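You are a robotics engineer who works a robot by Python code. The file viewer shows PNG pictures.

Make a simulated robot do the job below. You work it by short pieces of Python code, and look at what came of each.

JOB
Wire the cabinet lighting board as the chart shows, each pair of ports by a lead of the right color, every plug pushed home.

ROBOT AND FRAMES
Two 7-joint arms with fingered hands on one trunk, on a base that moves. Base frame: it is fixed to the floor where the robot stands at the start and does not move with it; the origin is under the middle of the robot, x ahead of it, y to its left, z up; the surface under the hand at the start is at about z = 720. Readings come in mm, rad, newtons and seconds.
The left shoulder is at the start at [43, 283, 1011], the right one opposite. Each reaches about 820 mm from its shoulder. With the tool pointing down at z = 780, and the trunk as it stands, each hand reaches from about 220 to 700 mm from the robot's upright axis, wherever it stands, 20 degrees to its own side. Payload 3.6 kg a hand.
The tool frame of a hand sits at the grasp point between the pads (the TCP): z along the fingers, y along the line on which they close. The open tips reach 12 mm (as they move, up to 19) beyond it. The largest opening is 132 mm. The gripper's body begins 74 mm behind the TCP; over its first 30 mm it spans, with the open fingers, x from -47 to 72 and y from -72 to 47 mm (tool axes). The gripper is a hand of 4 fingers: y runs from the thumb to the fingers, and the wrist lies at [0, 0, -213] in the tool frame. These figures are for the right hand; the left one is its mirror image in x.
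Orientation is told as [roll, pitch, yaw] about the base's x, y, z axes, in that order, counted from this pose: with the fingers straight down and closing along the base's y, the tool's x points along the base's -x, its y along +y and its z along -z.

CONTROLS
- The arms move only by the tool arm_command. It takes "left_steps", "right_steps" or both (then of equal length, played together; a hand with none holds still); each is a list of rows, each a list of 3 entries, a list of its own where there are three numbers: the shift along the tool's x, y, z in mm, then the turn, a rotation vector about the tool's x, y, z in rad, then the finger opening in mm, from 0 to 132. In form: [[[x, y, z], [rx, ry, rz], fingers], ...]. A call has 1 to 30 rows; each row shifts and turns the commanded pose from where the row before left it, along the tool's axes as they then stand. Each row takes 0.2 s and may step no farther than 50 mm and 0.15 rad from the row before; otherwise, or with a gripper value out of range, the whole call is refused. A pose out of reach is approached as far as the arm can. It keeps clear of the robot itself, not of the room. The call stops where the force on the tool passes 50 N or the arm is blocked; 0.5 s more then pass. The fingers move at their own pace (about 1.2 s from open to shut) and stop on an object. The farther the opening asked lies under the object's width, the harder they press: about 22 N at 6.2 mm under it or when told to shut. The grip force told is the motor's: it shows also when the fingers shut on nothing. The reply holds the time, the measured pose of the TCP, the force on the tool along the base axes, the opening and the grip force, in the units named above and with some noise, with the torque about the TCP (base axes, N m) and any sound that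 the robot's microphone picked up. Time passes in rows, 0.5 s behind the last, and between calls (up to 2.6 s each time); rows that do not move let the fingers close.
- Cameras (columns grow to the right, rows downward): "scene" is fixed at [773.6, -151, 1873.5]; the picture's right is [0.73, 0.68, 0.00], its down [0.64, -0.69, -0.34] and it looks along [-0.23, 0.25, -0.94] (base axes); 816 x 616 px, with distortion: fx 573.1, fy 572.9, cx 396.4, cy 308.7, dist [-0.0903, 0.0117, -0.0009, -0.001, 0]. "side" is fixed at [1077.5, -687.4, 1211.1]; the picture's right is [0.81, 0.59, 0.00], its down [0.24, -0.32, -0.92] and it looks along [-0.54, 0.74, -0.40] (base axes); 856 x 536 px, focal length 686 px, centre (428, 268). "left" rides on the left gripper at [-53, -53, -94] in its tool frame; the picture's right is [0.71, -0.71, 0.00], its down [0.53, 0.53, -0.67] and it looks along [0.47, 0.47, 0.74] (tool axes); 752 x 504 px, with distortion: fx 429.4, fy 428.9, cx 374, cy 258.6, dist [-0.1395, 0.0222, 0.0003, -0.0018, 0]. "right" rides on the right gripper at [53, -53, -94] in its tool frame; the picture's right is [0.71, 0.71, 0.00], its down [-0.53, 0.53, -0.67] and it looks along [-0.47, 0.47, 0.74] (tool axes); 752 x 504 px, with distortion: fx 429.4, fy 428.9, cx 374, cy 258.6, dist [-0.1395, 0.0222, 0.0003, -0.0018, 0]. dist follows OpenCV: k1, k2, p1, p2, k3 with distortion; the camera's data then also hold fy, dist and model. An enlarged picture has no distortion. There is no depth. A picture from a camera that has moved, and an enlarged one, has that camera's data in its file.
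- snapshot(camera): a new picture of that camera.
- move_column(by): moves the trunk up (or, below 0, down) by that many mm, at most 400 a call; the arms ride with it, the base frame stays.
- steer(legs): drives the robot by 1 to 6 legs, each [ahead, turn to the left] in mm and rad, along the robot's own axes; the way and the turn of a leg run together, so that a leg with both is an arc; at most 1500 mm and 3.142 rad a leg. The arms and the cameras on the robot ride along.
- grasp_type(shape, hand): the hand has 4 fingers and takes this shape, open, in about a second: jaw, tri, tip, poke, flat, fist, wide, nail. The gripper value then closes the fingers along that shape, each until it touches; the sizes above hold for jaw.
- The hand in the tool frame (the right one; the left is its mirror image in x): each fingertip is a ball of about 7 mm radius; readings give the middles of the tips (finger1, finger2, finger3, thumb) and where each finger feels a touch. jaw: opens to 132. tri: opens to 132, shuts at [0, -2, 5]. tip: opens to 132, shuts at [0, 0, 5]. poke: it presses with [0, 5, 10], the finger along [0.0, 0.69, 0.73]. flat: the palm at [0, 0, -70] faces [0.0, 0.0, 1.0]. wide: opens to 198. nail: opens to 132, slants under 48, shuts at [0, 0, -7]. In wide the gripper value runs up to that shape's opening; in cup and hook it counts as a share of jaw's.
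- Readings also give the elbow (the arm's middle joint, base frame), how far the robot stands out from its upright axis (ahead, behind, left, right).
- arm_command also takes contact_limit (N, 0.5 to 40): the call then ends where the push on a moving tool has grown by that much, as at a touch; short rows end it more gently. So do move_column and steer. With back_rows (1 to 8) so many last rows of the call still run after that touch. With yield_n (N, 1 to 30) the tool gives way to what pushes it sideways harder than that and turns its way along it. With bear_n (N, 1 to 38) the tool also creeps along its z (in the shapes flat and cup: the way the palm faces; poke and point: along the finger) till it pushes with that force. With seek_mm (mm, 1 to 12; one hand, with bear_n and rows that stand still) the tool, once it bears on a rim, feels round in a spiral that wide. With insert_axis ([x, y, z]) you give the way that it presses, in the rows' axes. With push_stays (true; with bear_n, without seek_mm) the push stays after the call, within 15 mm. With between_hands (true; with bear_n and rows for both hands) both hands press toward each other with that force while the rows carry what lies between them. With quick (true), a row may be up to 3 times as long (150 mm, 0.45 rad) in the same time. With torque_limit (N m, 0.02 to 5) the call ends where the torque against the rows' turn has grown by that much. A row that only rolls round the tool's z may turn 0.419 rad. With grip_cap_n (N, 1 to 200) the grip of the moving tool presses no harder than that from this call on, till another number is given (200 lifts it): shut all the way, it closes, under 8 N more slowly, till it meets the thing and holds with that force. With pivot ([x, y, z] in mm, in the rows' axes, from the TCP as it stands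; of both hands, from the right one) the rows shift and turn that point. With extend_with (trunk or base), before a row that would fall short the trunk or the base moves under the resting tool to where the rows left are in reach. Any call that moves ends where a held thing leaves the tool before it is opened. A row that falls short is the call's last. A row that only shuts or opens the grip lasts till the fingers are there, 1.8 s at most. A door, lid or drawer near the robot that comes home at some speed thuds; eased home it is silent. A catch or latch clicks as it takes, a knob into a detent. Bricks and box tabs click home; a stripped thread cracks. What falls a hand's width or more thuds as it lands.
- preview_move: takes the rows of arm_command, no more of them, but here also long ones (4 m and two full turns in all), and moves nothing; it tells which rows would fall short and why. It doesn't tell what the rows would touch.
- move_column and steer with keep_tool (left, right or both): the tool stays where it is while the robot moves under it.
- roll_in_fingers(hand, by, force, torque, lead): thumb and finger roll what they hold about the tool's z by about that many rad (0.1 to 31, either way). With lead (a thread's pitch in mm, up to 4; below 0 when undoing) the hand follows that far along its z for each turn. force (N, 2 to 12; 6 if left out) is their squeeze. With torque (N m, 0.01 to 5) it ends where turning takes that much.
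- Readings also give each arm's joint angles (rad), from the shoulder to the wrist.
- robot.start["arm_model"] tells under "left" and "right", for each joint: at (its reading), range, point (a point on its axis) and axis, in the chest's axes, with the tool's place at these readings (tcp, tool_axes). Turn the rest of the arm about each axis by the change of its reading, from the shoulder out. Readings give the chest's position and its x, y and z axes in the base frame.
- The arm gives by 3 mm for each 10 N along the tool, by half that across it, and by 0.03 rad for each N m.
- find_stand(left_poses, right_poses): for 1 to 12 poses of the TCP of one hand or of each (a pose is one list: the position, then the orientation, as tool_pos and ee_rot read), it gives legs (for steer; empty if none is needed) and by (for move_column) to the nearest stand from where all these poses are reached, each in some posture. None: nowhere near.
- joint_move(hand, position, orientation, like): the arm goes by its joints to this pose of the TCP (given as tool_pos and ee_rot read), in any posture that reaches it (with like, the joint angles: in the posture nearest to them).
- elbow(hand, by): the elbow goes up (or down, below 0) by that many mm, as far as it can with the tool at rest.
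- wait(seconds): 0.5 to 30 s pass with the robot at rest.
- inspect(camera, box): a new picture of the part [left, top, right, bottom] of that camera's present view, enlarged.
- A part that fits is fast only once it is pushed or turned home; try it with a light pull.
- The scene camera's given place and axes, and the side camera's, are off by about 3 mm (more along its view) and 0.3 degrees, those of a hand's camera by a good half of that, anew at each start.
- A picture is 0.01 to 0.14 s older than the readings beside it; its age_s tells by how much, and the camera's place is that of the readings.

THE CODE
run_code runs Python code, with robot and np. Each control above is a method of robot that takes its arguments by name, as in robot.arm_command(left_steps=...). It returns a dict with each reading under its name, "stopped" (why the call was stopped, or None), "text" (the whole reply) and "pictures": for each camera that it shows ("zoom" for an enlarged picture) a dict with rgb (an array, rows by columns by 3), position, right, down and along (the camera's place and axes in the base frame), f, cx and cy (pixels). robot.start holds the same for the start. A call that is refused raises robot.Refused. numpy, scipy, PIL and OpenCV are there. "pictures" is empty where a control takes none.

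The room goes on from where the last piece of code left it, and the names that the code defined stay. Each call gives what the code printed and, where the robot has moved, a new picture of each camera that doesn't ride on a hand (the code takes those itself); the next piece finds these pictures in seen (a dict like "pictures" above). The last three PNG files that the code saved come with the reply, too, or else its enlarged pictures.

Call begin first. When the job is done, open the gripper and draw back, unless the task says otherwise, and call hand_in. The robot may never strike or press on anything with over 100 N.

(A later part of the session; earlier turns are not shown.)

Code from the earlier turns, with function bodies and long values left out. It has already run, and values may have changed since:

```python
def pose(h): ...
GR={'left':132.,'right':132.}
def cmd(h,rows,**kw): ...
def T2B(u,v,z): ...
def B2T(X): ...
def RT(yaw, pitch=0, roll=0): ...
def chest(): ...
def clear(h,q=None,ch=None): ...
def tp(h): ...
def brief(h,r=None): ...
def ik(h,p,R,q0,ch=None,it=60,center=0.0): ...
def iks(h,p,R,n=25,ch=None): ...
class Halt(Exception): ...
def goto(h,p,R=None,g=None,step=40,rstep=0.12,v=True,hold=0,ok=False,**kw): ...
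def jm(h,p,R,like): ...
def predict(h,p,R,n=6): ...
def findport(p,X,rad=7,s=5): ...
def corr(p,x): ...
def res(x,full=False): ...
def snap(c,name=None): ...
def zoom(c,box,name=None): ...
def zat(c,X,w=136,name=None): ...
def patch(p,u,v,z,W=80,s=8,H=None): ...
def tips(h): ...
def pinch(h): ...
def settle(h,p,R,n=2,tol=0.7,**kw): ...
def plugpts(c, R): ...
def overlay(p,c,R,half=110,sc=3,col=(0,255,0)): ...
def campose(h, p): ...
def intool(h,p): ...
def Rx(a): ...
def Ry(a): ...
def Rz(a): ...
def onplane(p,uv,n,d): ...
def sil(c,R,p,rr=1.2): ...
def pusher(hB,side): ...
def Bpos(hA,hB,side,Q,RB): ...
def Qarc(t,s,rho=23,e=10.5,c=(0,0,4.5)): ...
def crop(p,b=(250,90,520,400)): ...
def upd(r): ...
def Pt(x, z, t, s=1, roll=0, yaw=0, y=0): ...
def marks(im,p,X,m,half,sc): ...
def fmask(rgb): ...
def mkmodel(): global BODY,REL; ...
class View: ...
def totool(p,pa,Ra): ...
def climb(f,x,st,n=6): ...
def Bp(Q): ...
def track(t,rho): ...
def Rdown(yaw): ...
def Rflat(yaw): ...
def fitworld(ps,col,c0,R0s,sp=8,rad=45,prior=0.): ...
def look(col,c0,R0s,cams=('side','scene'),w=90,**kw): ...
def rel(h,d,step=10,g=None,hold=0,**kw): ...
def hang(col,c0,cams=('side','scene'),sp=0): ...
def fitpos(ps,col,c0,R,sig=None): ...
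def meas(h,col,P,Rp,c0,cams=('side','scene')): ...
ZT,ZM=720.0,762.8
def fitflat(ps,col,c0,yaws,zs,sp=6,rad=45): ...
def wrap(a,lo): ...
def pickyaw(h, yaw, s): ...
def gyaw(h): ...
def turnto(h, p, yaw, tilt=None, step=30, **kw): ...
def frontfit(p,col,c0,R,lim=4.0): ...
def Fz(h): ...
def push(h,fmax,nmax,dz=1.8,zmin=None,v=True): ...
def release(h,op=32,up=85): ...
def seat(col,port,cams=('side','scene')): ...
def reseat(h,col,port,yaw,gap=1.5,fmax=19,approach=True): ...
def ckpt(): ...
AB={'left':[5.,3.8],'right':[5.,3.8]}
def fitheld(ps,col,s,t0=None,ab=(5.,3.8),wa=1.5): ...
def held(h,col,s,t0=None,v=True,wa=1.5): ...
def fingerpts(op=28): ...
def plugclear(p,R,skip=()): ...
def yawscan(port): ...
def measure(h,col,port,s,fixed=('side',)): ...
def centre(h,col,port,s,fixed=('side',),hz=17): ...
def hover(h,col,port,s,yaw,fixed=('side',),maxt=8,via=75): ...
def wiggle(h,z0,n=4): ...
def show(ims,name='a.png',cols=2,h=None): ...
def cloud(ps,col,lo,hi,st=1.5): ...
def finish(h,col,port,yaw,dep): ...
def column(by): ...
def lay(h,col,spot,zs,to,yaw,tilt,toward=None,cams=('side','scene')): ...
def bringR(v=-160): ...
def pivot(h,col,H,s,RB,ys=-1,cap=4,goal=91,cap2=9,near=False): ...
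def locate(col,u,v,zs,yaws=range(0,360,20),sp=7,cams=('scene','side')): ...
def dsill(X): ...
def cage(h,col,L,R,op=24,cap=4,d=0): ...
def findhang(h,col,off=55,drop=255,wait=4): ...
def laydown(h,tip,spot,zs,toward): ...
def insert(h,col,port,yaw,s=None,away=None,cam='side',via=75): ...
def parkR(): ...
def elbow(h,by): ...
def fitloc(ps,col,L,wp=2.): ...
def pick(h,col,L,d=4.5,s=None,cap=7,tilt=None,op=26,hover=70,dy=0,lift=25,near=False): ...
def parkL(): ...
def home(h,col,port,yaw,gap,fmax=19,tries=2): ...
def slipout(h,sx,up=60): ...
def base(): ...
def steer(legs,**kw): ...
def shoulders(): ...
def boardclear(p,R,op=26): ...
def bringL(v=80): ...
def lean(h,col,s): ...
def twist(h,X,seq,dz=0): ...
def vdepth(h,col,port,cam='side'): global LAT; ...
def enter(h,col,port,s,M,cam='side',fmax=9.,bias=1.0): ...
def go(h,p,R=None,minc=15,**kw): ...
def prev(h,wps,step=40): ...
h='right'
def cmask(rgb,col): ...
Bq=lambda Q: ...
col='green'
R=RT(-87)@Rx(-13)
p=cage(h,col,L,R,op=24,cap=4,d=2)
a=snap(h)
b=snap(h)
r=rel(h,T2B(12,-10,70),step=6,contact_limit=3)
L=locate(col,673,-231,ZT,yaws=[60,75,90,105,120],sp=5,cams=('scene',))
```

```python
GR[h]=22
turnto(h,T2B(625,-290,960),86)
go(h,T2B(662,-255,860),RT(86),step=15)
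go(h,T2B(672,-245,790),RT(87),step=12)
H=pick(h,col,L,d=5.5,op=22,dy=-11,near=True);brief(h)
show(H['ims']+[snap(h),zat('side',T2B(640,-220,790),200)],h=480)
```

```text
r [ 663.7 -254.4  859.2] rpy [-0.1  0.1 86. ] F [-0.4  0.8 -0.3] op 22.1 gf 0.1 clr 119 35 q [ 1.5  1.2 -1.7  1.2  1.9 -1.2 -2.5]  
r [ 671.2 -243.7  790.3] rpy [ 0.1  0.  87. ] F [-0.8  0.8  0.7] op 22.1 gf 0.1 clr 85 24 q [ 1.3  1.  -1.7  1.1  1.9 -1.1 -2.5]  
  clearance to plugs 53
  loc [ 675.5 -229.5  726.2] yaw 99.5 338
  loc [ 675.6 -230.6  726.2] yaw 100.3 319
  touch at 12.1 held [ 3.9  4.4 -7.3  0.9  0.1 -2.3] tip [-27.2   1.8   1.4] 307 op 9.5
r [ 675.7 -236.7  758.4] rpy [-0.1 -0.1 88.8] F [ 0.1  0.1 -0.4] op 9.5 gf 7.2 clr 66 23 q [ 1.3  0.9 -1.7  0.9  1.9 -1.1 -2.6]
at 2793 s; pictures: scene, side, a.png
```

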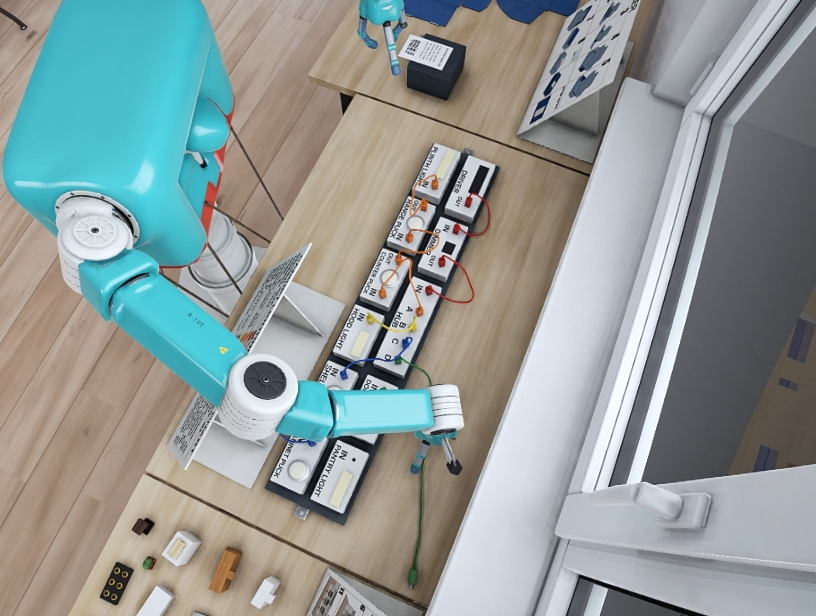

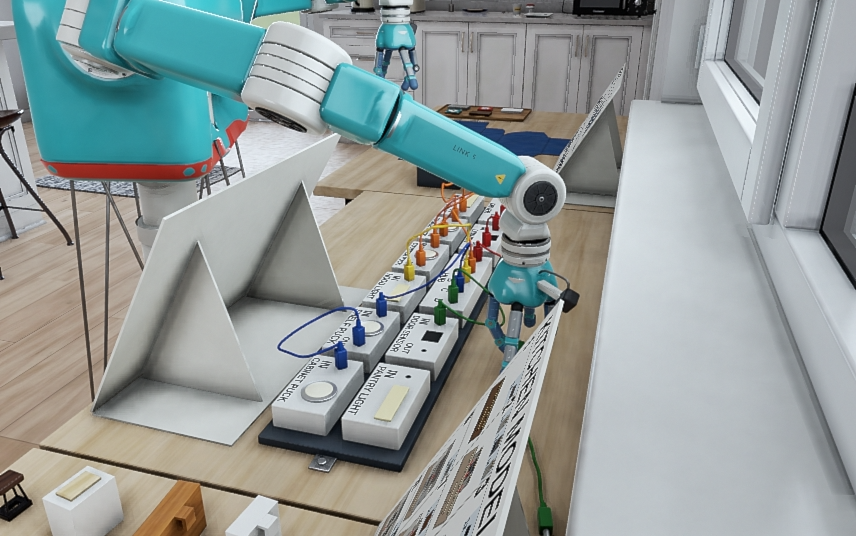

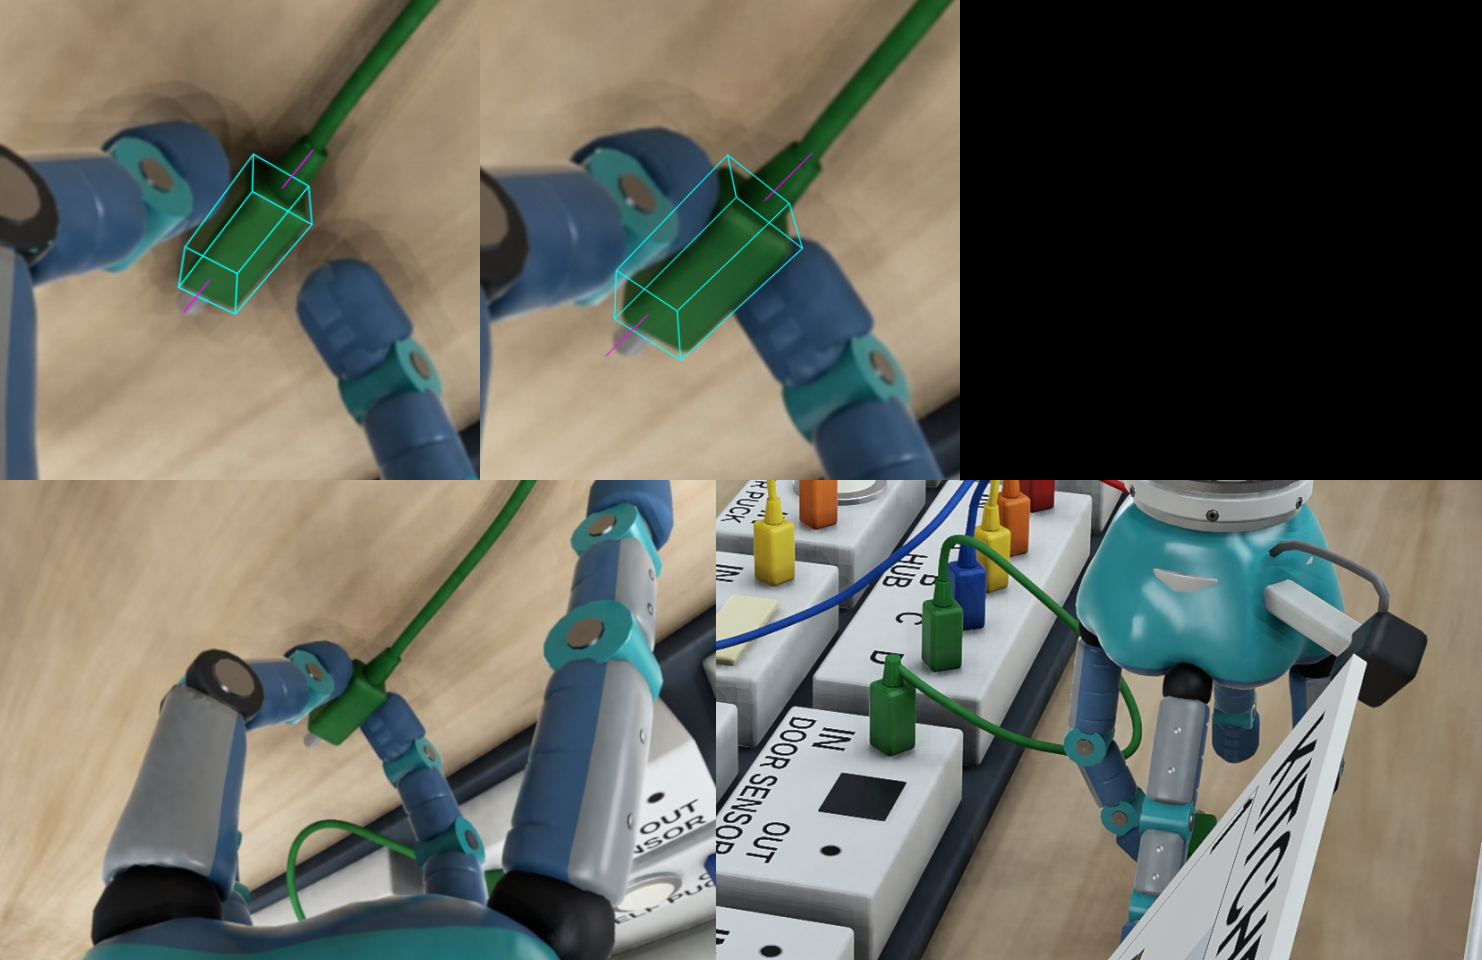

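```python
r=rel(h,T2B(-6,-12,55),step=6,contact_limit=3);assert not r['stopped']
go(h,T2B(663,-295,900),RT(88),step=10,v=False)
go(h,T2B(672,-360,975),RT(90),step=7,v=False)
go(h,T2B(675,-380,1015),RT(90),step=3,v=False)
go(h,T2B(660,-385,1095),RT(88),step=7)
upd(robot.wait(seconds=3))
go(h,T2B(545,-350,1100),RT(80),step=6)
H=held(h,col,-1,0)
show(H['ims']+[zat('side',T2B(560,-380,900),330)],h=480)
```

```text
r [ 659.6 -384.9 1096.5] rpy [-0.4 -0.5 88.1] F [-0.3  0.2  0.8] op 9.5 gf 6.9 clr 178 167 q [ 1.7  1.4 -1.5  1.   1.8 -1.8 -2.8]  
r [ 544.4 -350.5 1100.2] rpy [-0.1  0.1 80.2] F [-0.6  0.2 -0.7] op 9.4 gf 7.0 clr 188 249 q [ 1.8  1.7 -1.5  1.7  1.9 -1.7 -2.3]  
held [  3.7   4.2 -13.3   0.7   0.9  -1.6] tip [-26.9   1.3  -1.5] 349 op 9.4
at 2817 s; pictures: scene, side, a.png
```

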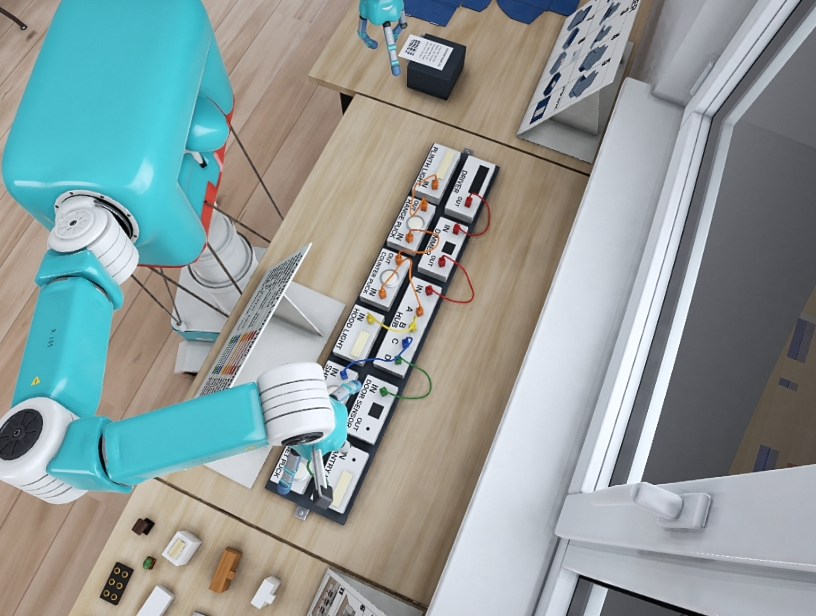

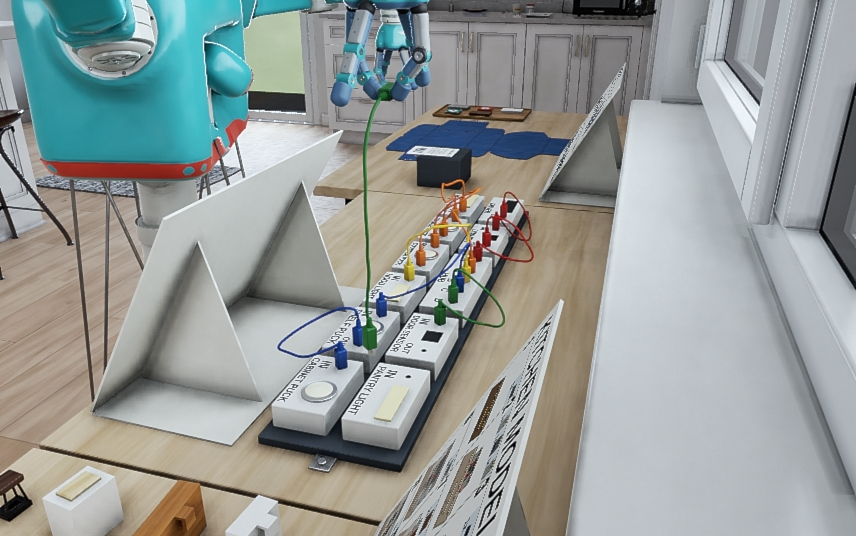

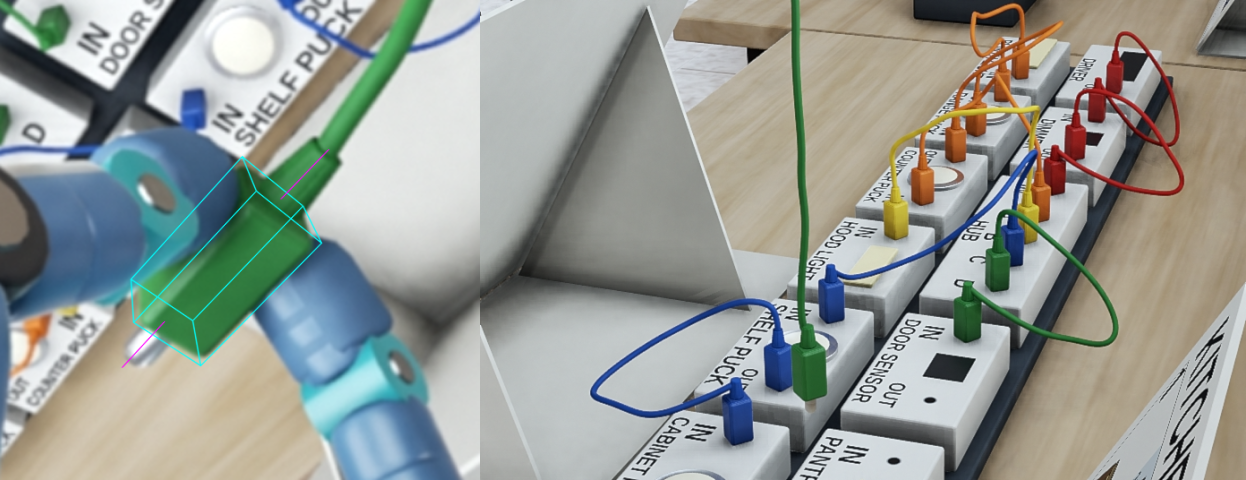

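```python
b=base();steer([[0,-b[2]-0.6]],keep_tool='right');b=base();steer([[34-b[0],0]],keep_tool='right');print(shoulders());brief('left');brief('right')
go(h,T2B(566,-356,1085),RT(52),step=3,rstep=0.04)
F=findhang(h,col,off=52,drop=256);show(F['ims']);yawscan('DOOR_OUT')
```

```text
base [ 1.   4.5 -0.2] None None
base [35.8  6.4 -0.4] None None
[array([  82.,  285., 1149.]), array([  80., -269., 1159.])]
l [453.5 282.7 976.9] rpy [  0.   -0.1 109.7] F [ 0.7 -0.9 -0.4] op 19.2 gf 0.1 clr 306 282 q [ 1.2  1.2 -1.   2.  -1.5  1.7  1.4]  
r [ 544.9 -350.3 1100.1] rpy [ 0.2  0.2 79.9] F [ 0.1  0.3 -0.7] op 9.4 gf 7.3 clr 189 248 q [ 1.8  1.2 -1.4  1.4  1.9 -1.7 -2.4]  
r [ 567.7 -357.7 1084.8] rpy [ 0.1 -0.1 52.2] F [ 0.1  0.6 -0.1] op 9.4 gf 6.9 clr 196 221 q [ 1.8  1.2 -1.5  1.3  1.9 -1.7 -2. ]  
plug c [ 536.8 -401.2  826.3] tip [ 536.7 -401.2  803.3] axis [  -0.    0. -100.] 683
  hang offset [ -30.2  -46.2 -279.8]
DOOR_OUT -90:-16 -80:-3 -70:9 -60:21 -50:7 -40:2 -30:11 -20:20 -10:6 0:-7 10:-10 20:4 30:3 40:-2 50:8 60:21 70:8 80:-3
at 2830 s; pictures: scene, side, a.png
```

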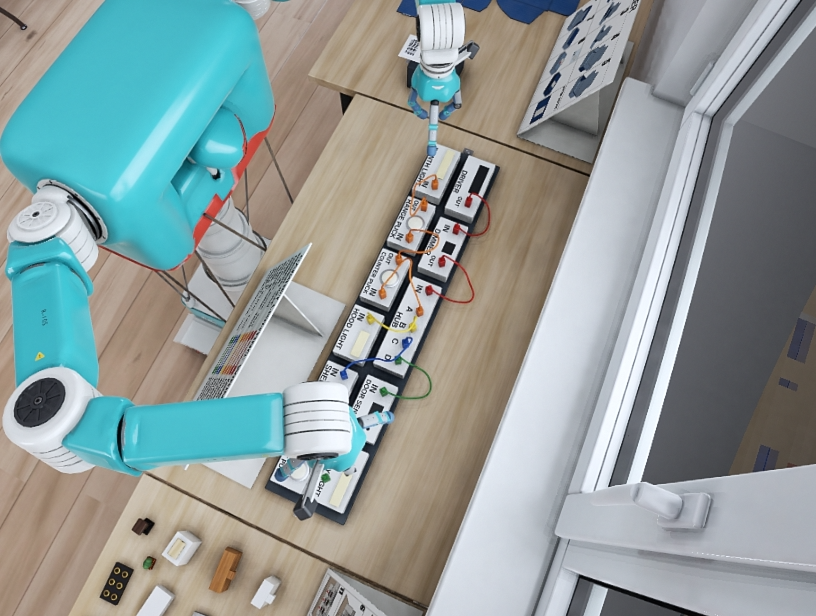

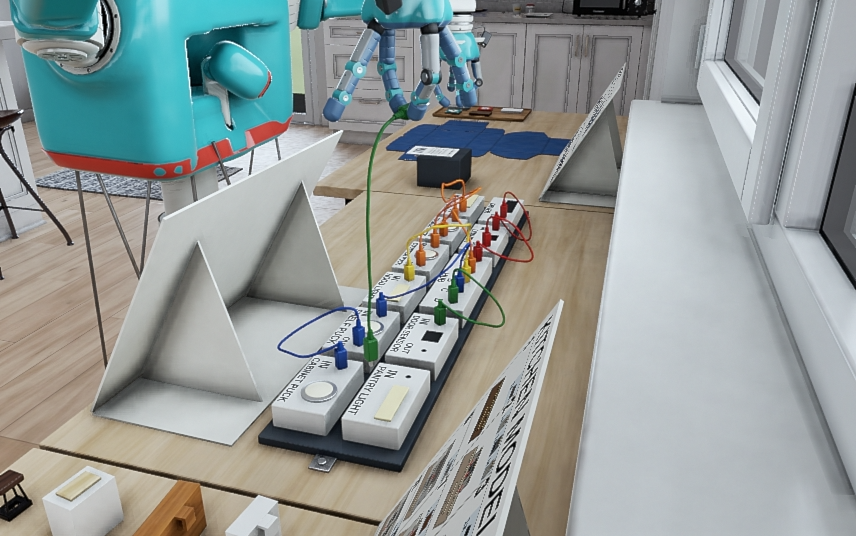

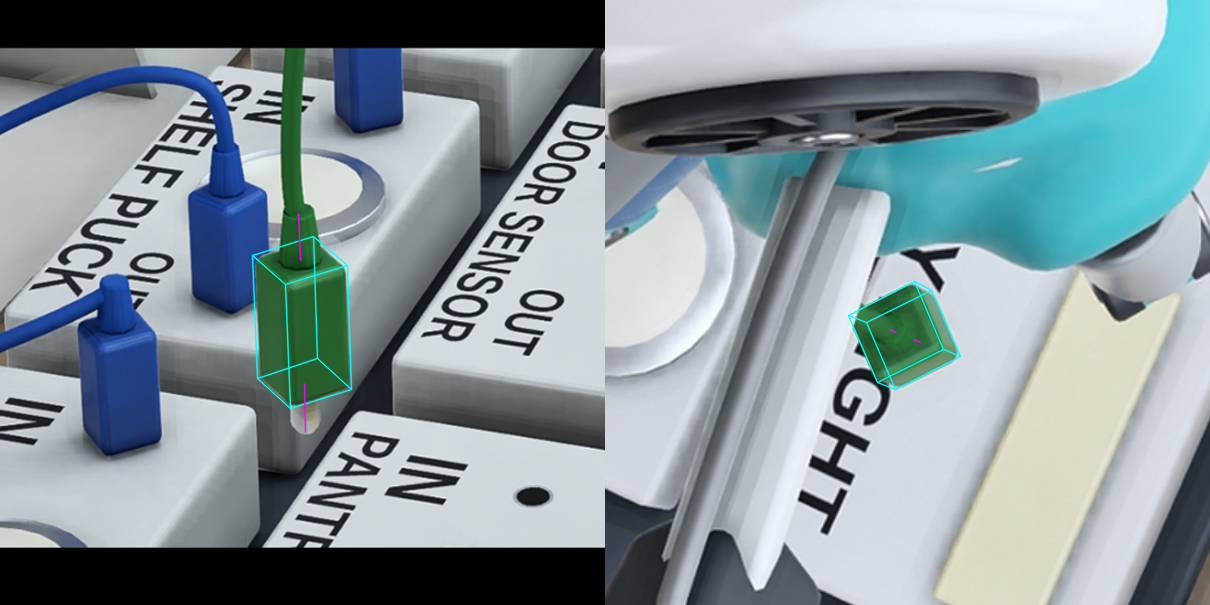

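```python
go(h,T2B(537.5,-346,1085),RT(85),step=3,rstep=0.04);upd(robot.wait(seconds=3))
tip=pose(h)[0]+T2B(-0.5,-55,-279.8)
laydown(h,tip,T2B(536,-396,ZM),ZM,T2B(536,-100,ZM));brief(h)
a=[zat('side',T2B(540,-330,830),260),zat('scene',T2B(540,-330,800),180)]
show(a)
```

```text
r [ 536.2 -347.5 1083.8] rpy [ 0.1 -0.2 85. ] F [-0.5 -0.3  0.8] op 9.4 gf 7.0 clr 172 246 q [ 1.7  1.2 -1.4  1.5  1.9 -1.7 -2.5]  
r [ 537.8 -244.8  983.4] rpy [ 0.1 -0.1 84.9] F [-0.8 -0.2  0.4] op 8.8 gf 6.8 clr 127 200 q [ 1.6  1.  -1.5  1.6  1.8 -1.5 -2.2]
at 2847 s; pictures: scene, side, a.png
```

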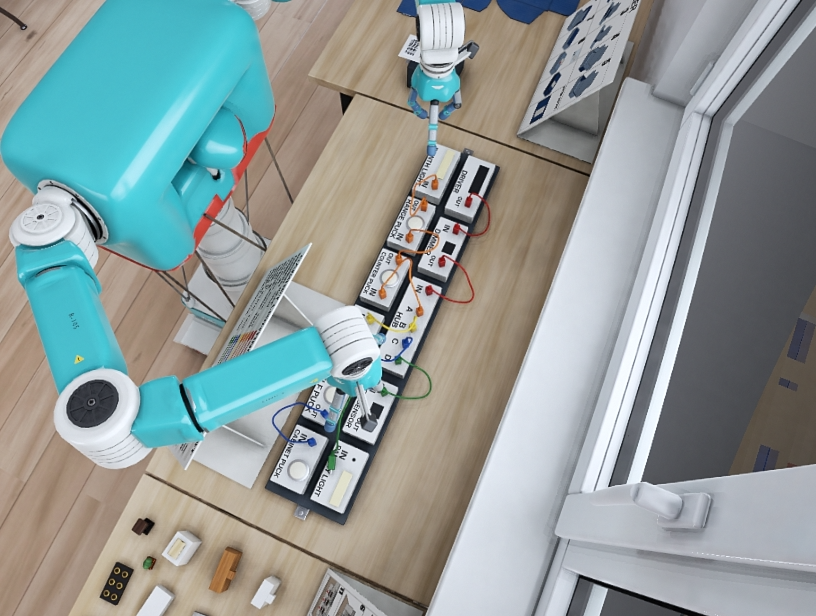

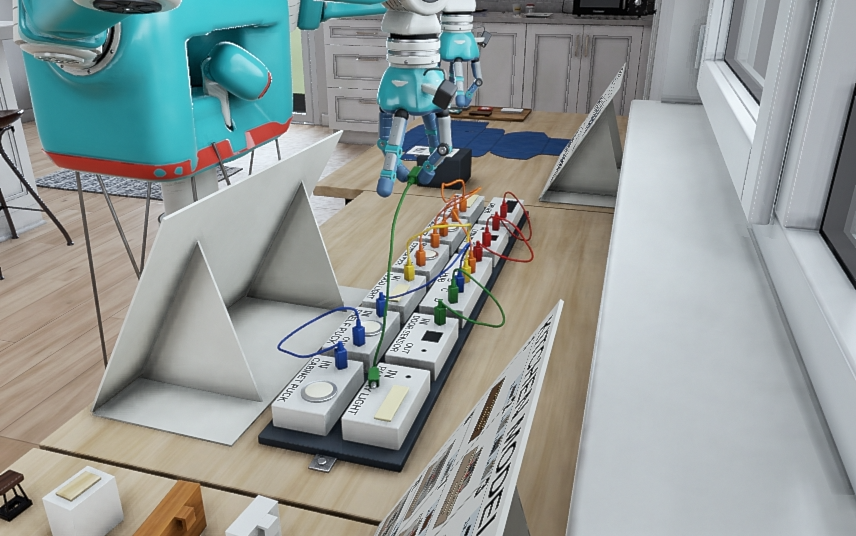

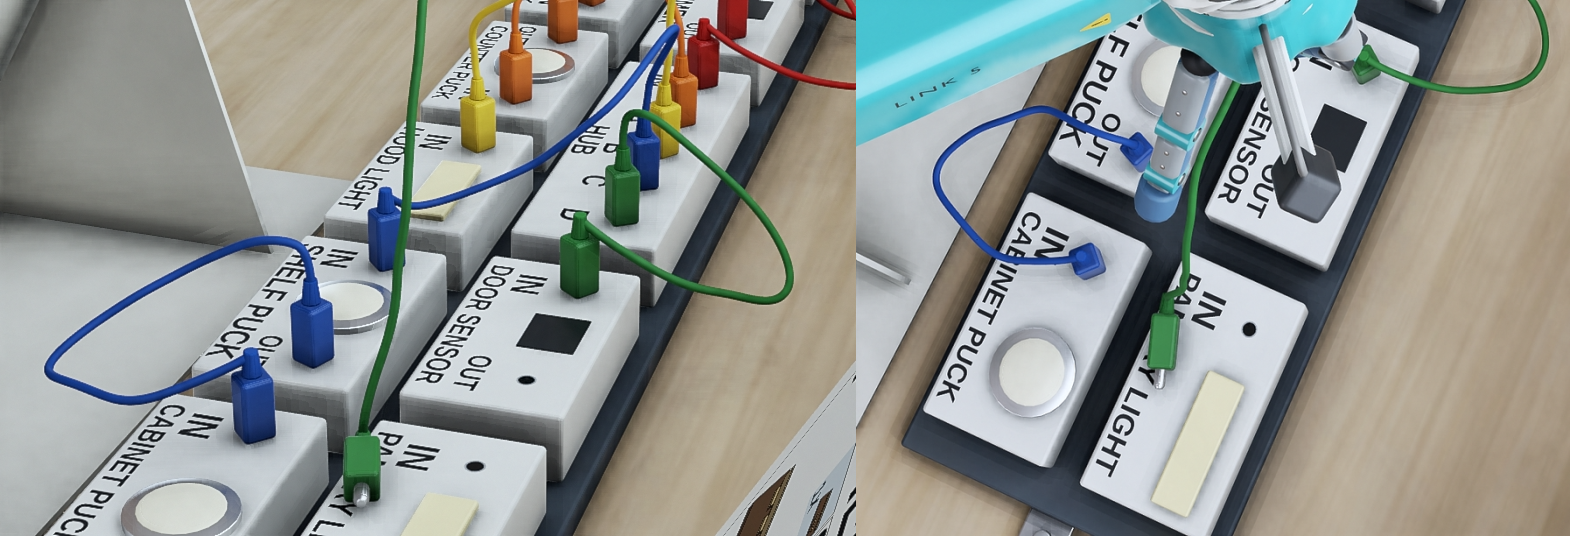

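```python
go(h,T2B(545,-300,1015),RT(85),step=5,v=False)
go(h,T2B(543,-338,1048),RT(85),step=3,v=False)
go(h,T2B(541,-342,1075),RT(85),step=3);upd(robot.wait(seconds=4))
g=pose(h)[0]+T2B(-0.5,-55,-257)
F=look(col,g,[Rdown(y) for y in(0,45)],cams=('side','scene'),w=130,sp=4,rad=55,prior=2.);print(B2T(F['tip']-pose(h)[0]))
show(F['ims'])
```

```text
r [ 541.7 -341.2 1075.2] rpy [-0.2 -0.1 85.2] F [0.2 0.7 0.5] op 8.8 gf 6.8 clr 170 238 q [ 1.7  1.2 -1.4  1.5  1.9 -1.7 -2.4]  
plug c [ 540.8 -396.5  818.2] tip [ 540.8 -396.8  795.2] axis [  -0.   -1. -100.] 264
[  -1.   -55.4 -280. ]
at 2860 s; pictures: scene, side, a.png
```

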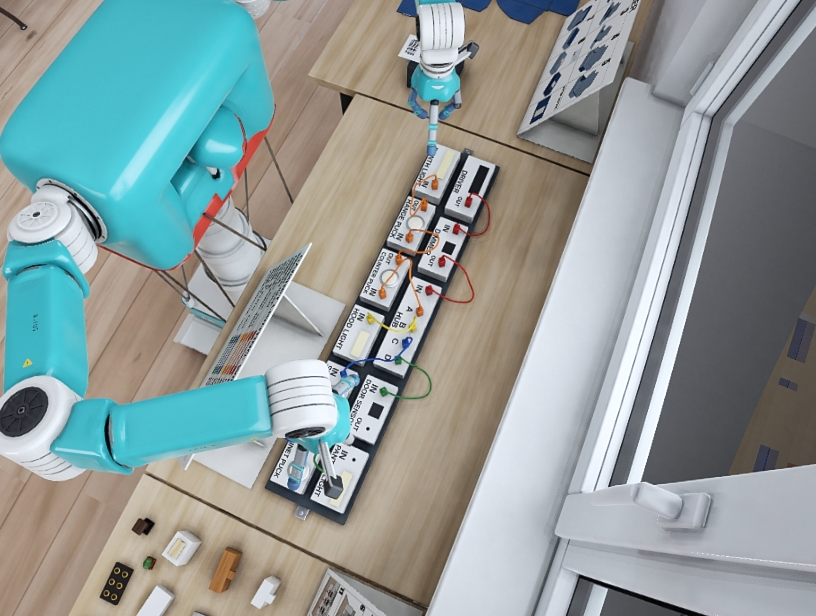

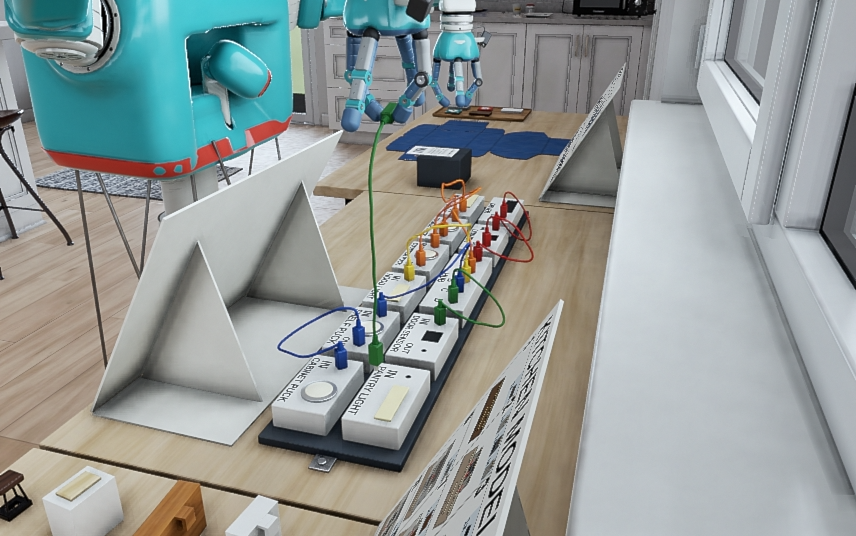

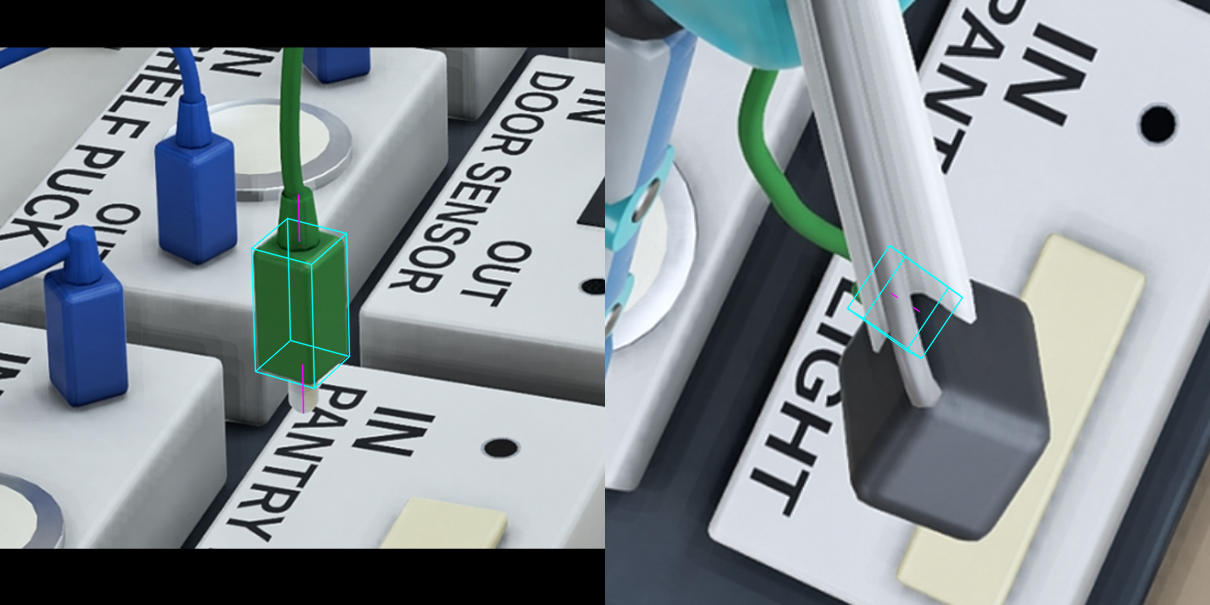

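```python
rel(h,T2B(538.5-540.8,-403+396.8,ZM+5-795.2),step=4);upd(robot.wait(seconds=3))
rel(h,T2B(1.5,14,-8),step=2);rel(h,T2B(3,26,-7),step=4);rel(h,T2B(4,35,-20),step=5);rel(h,T2B(2,28,-30),step=7);brief(h)
L=locate(col,538,-372,ZM,yaws=[-120,-105,-90,-75,-60],sp=5)
show([zat('side',T2B(540,-330,830),260),zat('scene',T2B(540,-330,800),180)])
```

```text
r [ 546.3 -244.3  983.1] rpy [-0.2  0.1 85.2] F [-0.8  0.6  0.5] op 9.0 gf 7.2 clr 136 191 q [ 1.6  1.  -1.5  1.6  1.8 -1.5 -2.2]  
flat [ 547.4 -368.9  769. ] yaw -109.9 821
  clear [(-20, 20), (-10, 13), (0, 9), (10, 8), (20, 12)]
at 2873 s; pictures: scene, side, a.png
```

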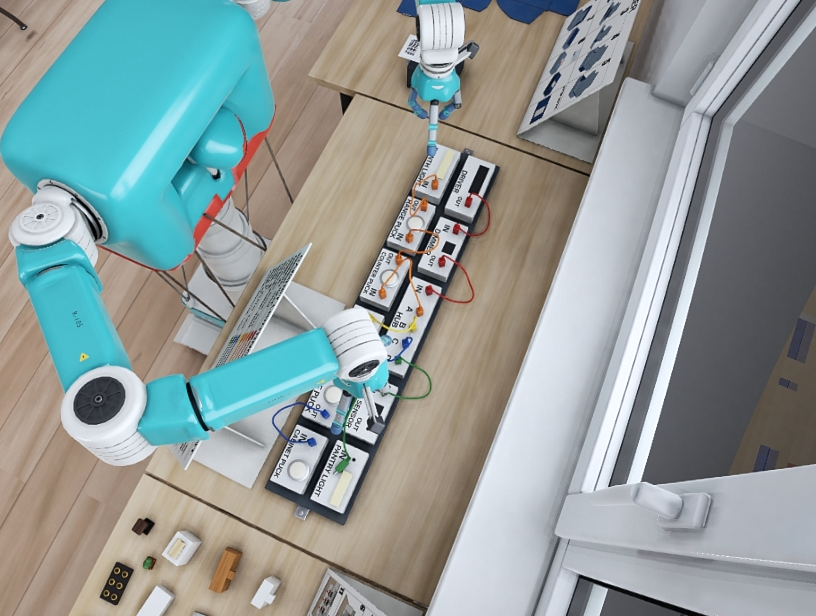

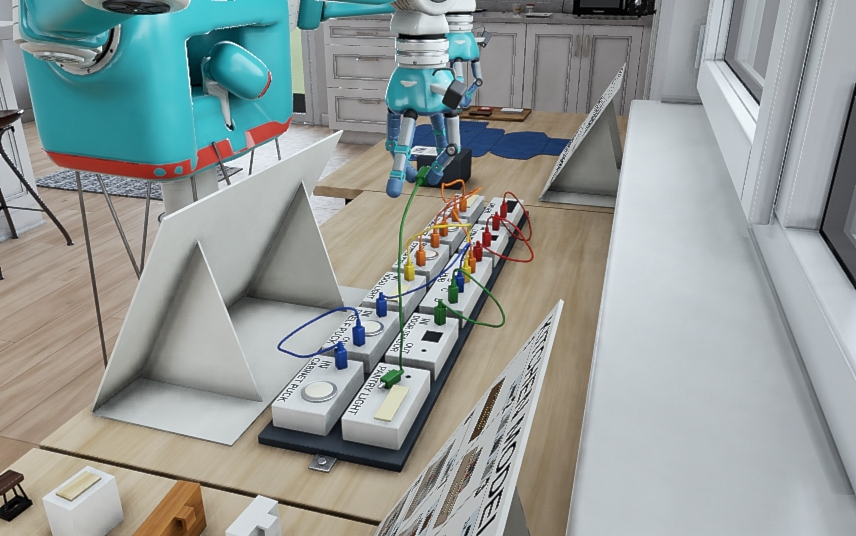

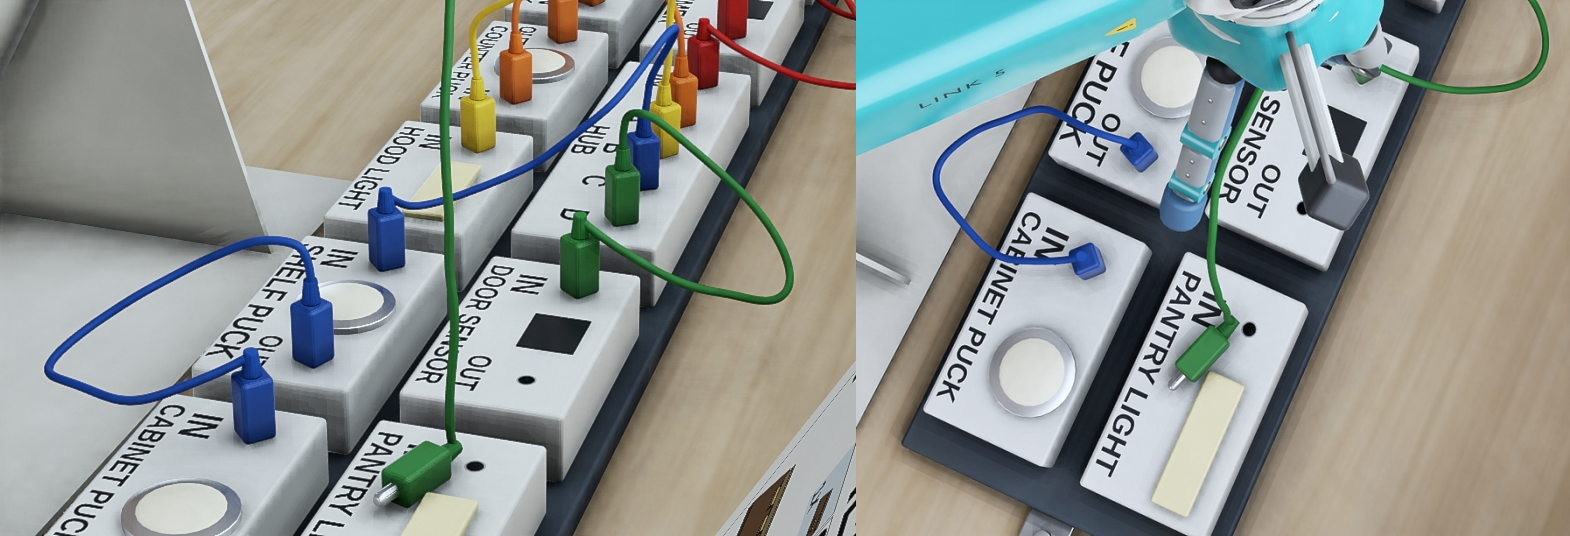

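```python
go(h,T2B(532,-225,935),RT(65)@Rx(-12),step=8,rstep=0.07,v=False)
go(h,T2B(515,-182,897),RT(22)@Rx(-40),step=5,rstep=0.06)
AB[h]=[4.5,3.8]
H=held(h,col,-1,0)
show(H['ims']+[snap(h),zat('side',T2B(540,-290,830),280),zat('scene',T2B(540,-340,780),120)],h=480)
```

```text
r [ 513.1 -182.9  896.1] rpy [39.8  0.1 21.9] F [-0.2  0.3 -0.2] op 9.0 gf 7.1 clr 81 186 q [ 1.3  1.  -1.4  1.4  2.3 -1.2 -1.5]  
held [  3.9   3.8 -14.    0.7   0.   -2. ] tip [-27.    1.5  -2.3] 337 op 9.0
at 2879 s; pictures: scene, side, a.png
```

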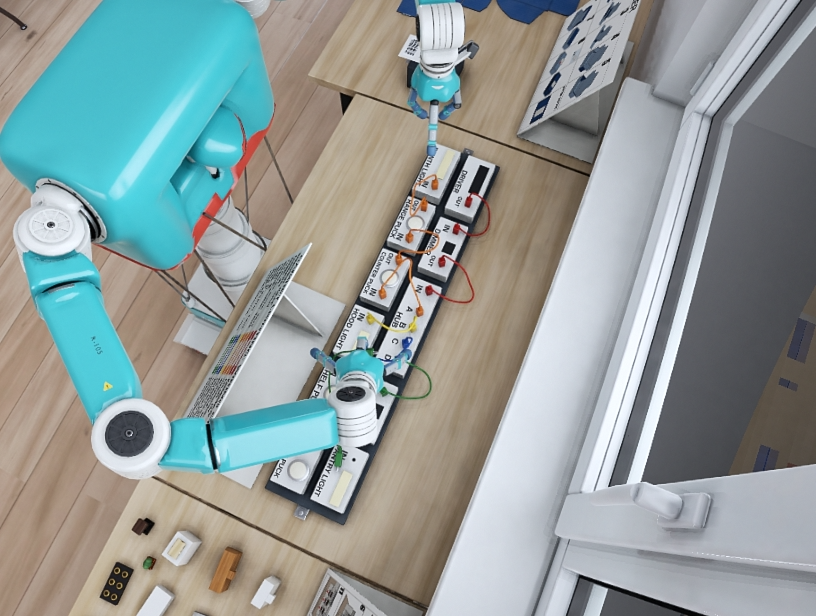

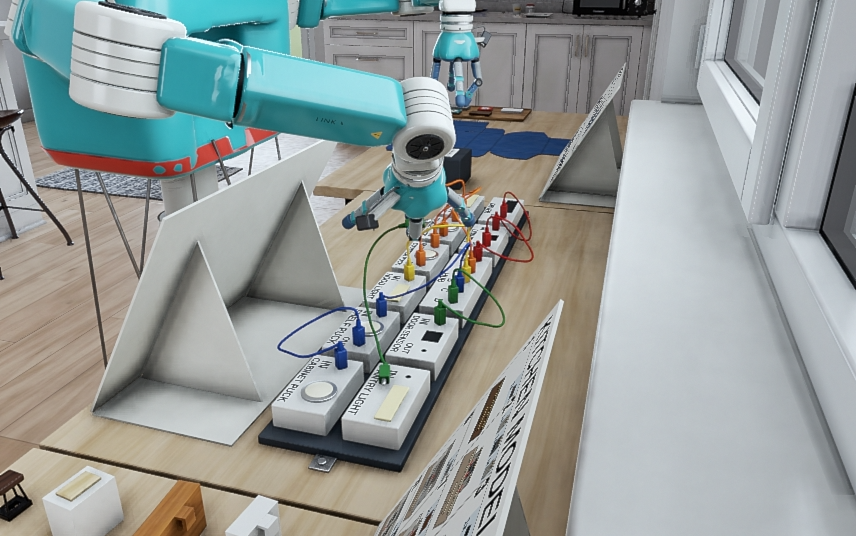

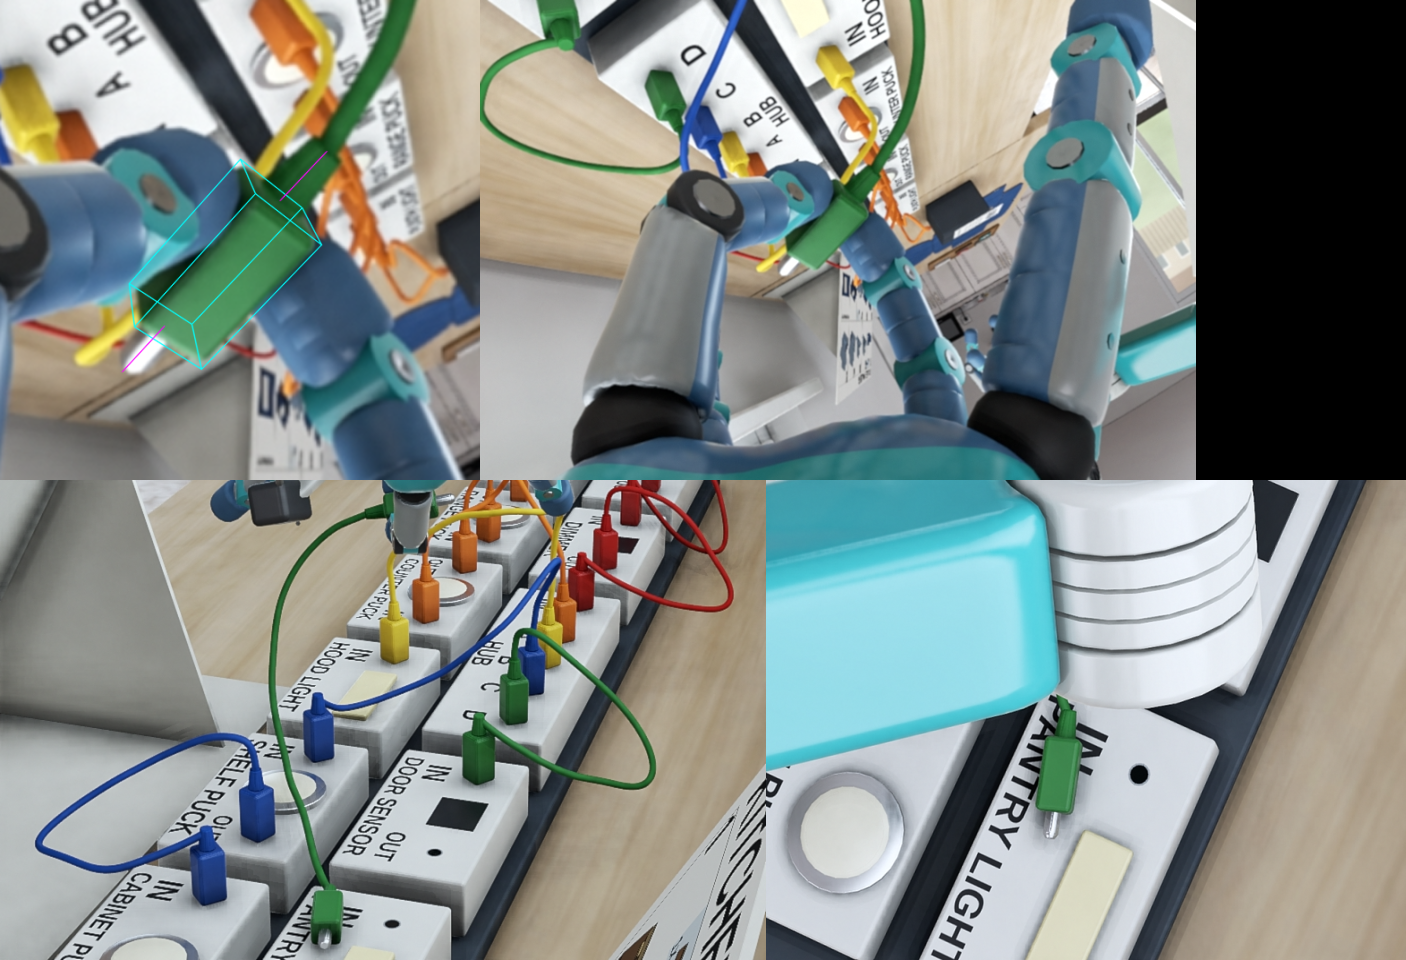

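```python
rel(h,T2B(2,-3,-3),step=2);GR['left']=20
turnto('left',T2B(490,90,985),112);go('left',T2B(495,-10,955),RT(112),step=25)
H=held(h,col,-1,-10)
H=pivot(h,col,H,-1,RT(112),ys=1);brief('left');brief(h)
parkL()
show(H['seq'],cols=5,h=330)
```

```text
l [494.9 -10.5 954.6] rpy [ -0.3   0.  112.1] F [ 0.1 -0.   0.3] op 19.2 gf 0.1 clr 86 237 q [ 1.5  0.3 -1.2  1.4 -1.6  1.7  1.7]  
held [  3.9   3.9 -14.    0.6   1.3  -1.4] tip [-27.    1.2  -2.2] 348 op 9.4
  pivot -11:-12(1N) 5:-5(1N) 22:3(2N) 39:37(1N) 56:50(2N) 73:75(1N) 83:93(2N)
held [ 2.8  4.  79.8  0.3  0.6  2. ] tip [-0.7  0.2 26.6] 327 op 7.0
l [487.1 -40.  908.7] rpy [ -0.1   0.3 111.8] F [-0.4 -0.2 -0.4] op 19.2 gf 0.0 clr 69 241 q [ 1.5  0.2 -1.2  1.3 -1.7  1.6  1.7]  
r [ 516.1 -185.3  891.9] rpy [39.8  0.  21.9] F [-0.5  0.4 -0.4] op 7.0 gf 9.2 clr 79 183 q [ 1.3  1.  -1.4  1.4  2.3 -1.2 -1.5]
at 2902 s; pictures: scene, side, a.png
```

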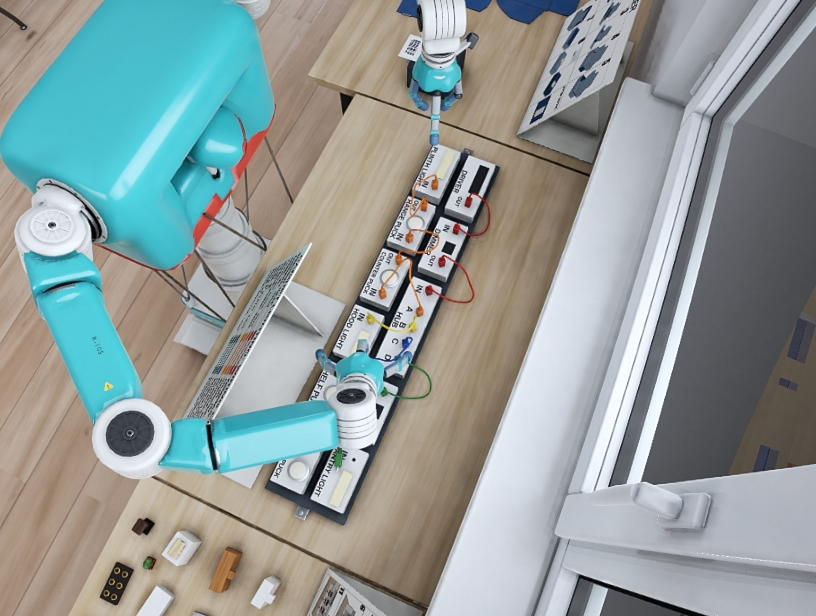

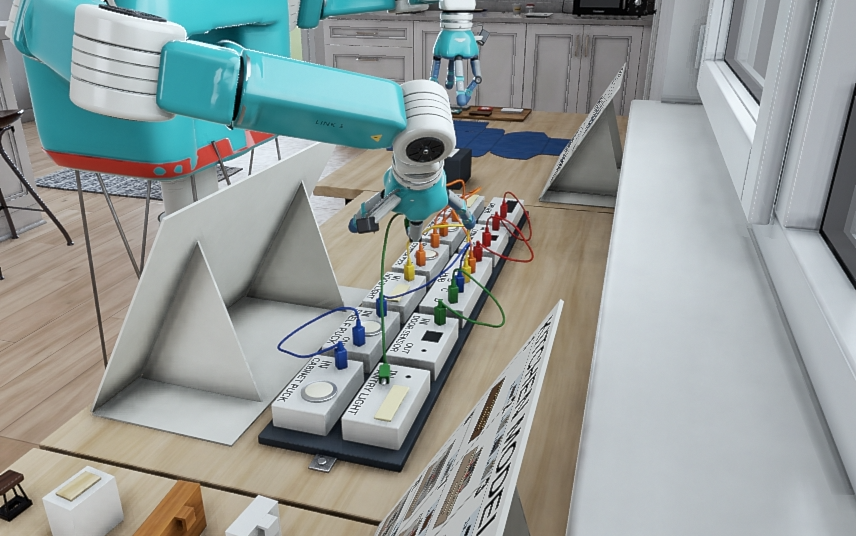

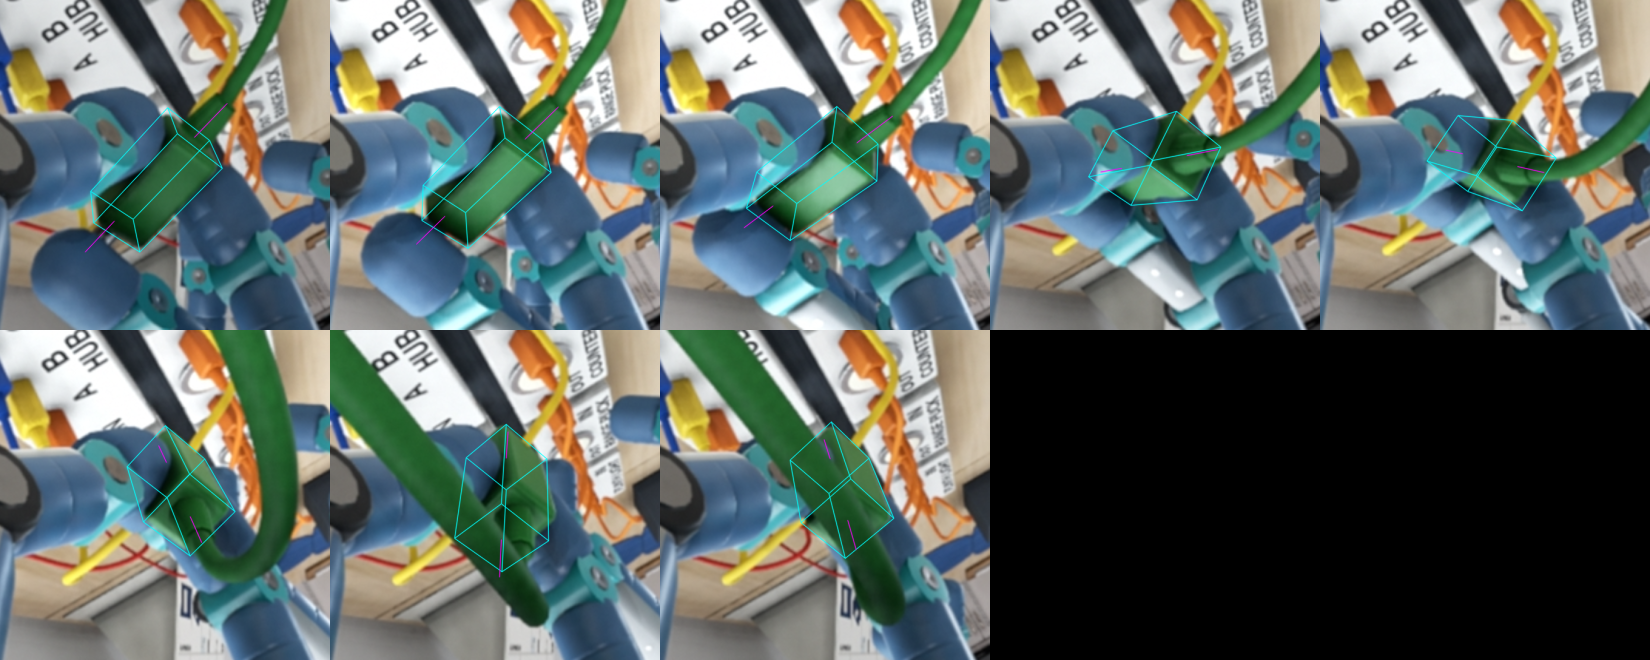

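```python
go(h,T2B(535,-240,890),RT(0)@Rx(-12),step=6,rstep=0.07,v=False)
go(h,T2B(560,-280,865),RT(-50)@Ry(5),step=5,rstep=0.06,v=False)
go(h,T2B(563,-286,830),RT(-57)@Ry(8),step=4,rstep=0.06)
H=held(h,col,-1,85)
show(H['ims']+[snap(h),zat('side',T2B(530,-320,810),220),zat('scene',T2B(520,-320,790),150)],h=480)
```

```text
r [ 562.5 -285.7  830.8] rpy [  0.1   7.9 -56.7] F [-0.2 -0.6 -0.1] op 5.5 gf 8.9 clr 98 157 q [ 1.5  0.9 -1.7  1.3  1.9 -1.1 -0. ]  
held [ 2.9  6.5 92.5  1.1  0.4 -0.1] tip [ 7.6  1.1 26.1] 295 op 5.5
at 2911 s; pictures: scene, side, a.png
```

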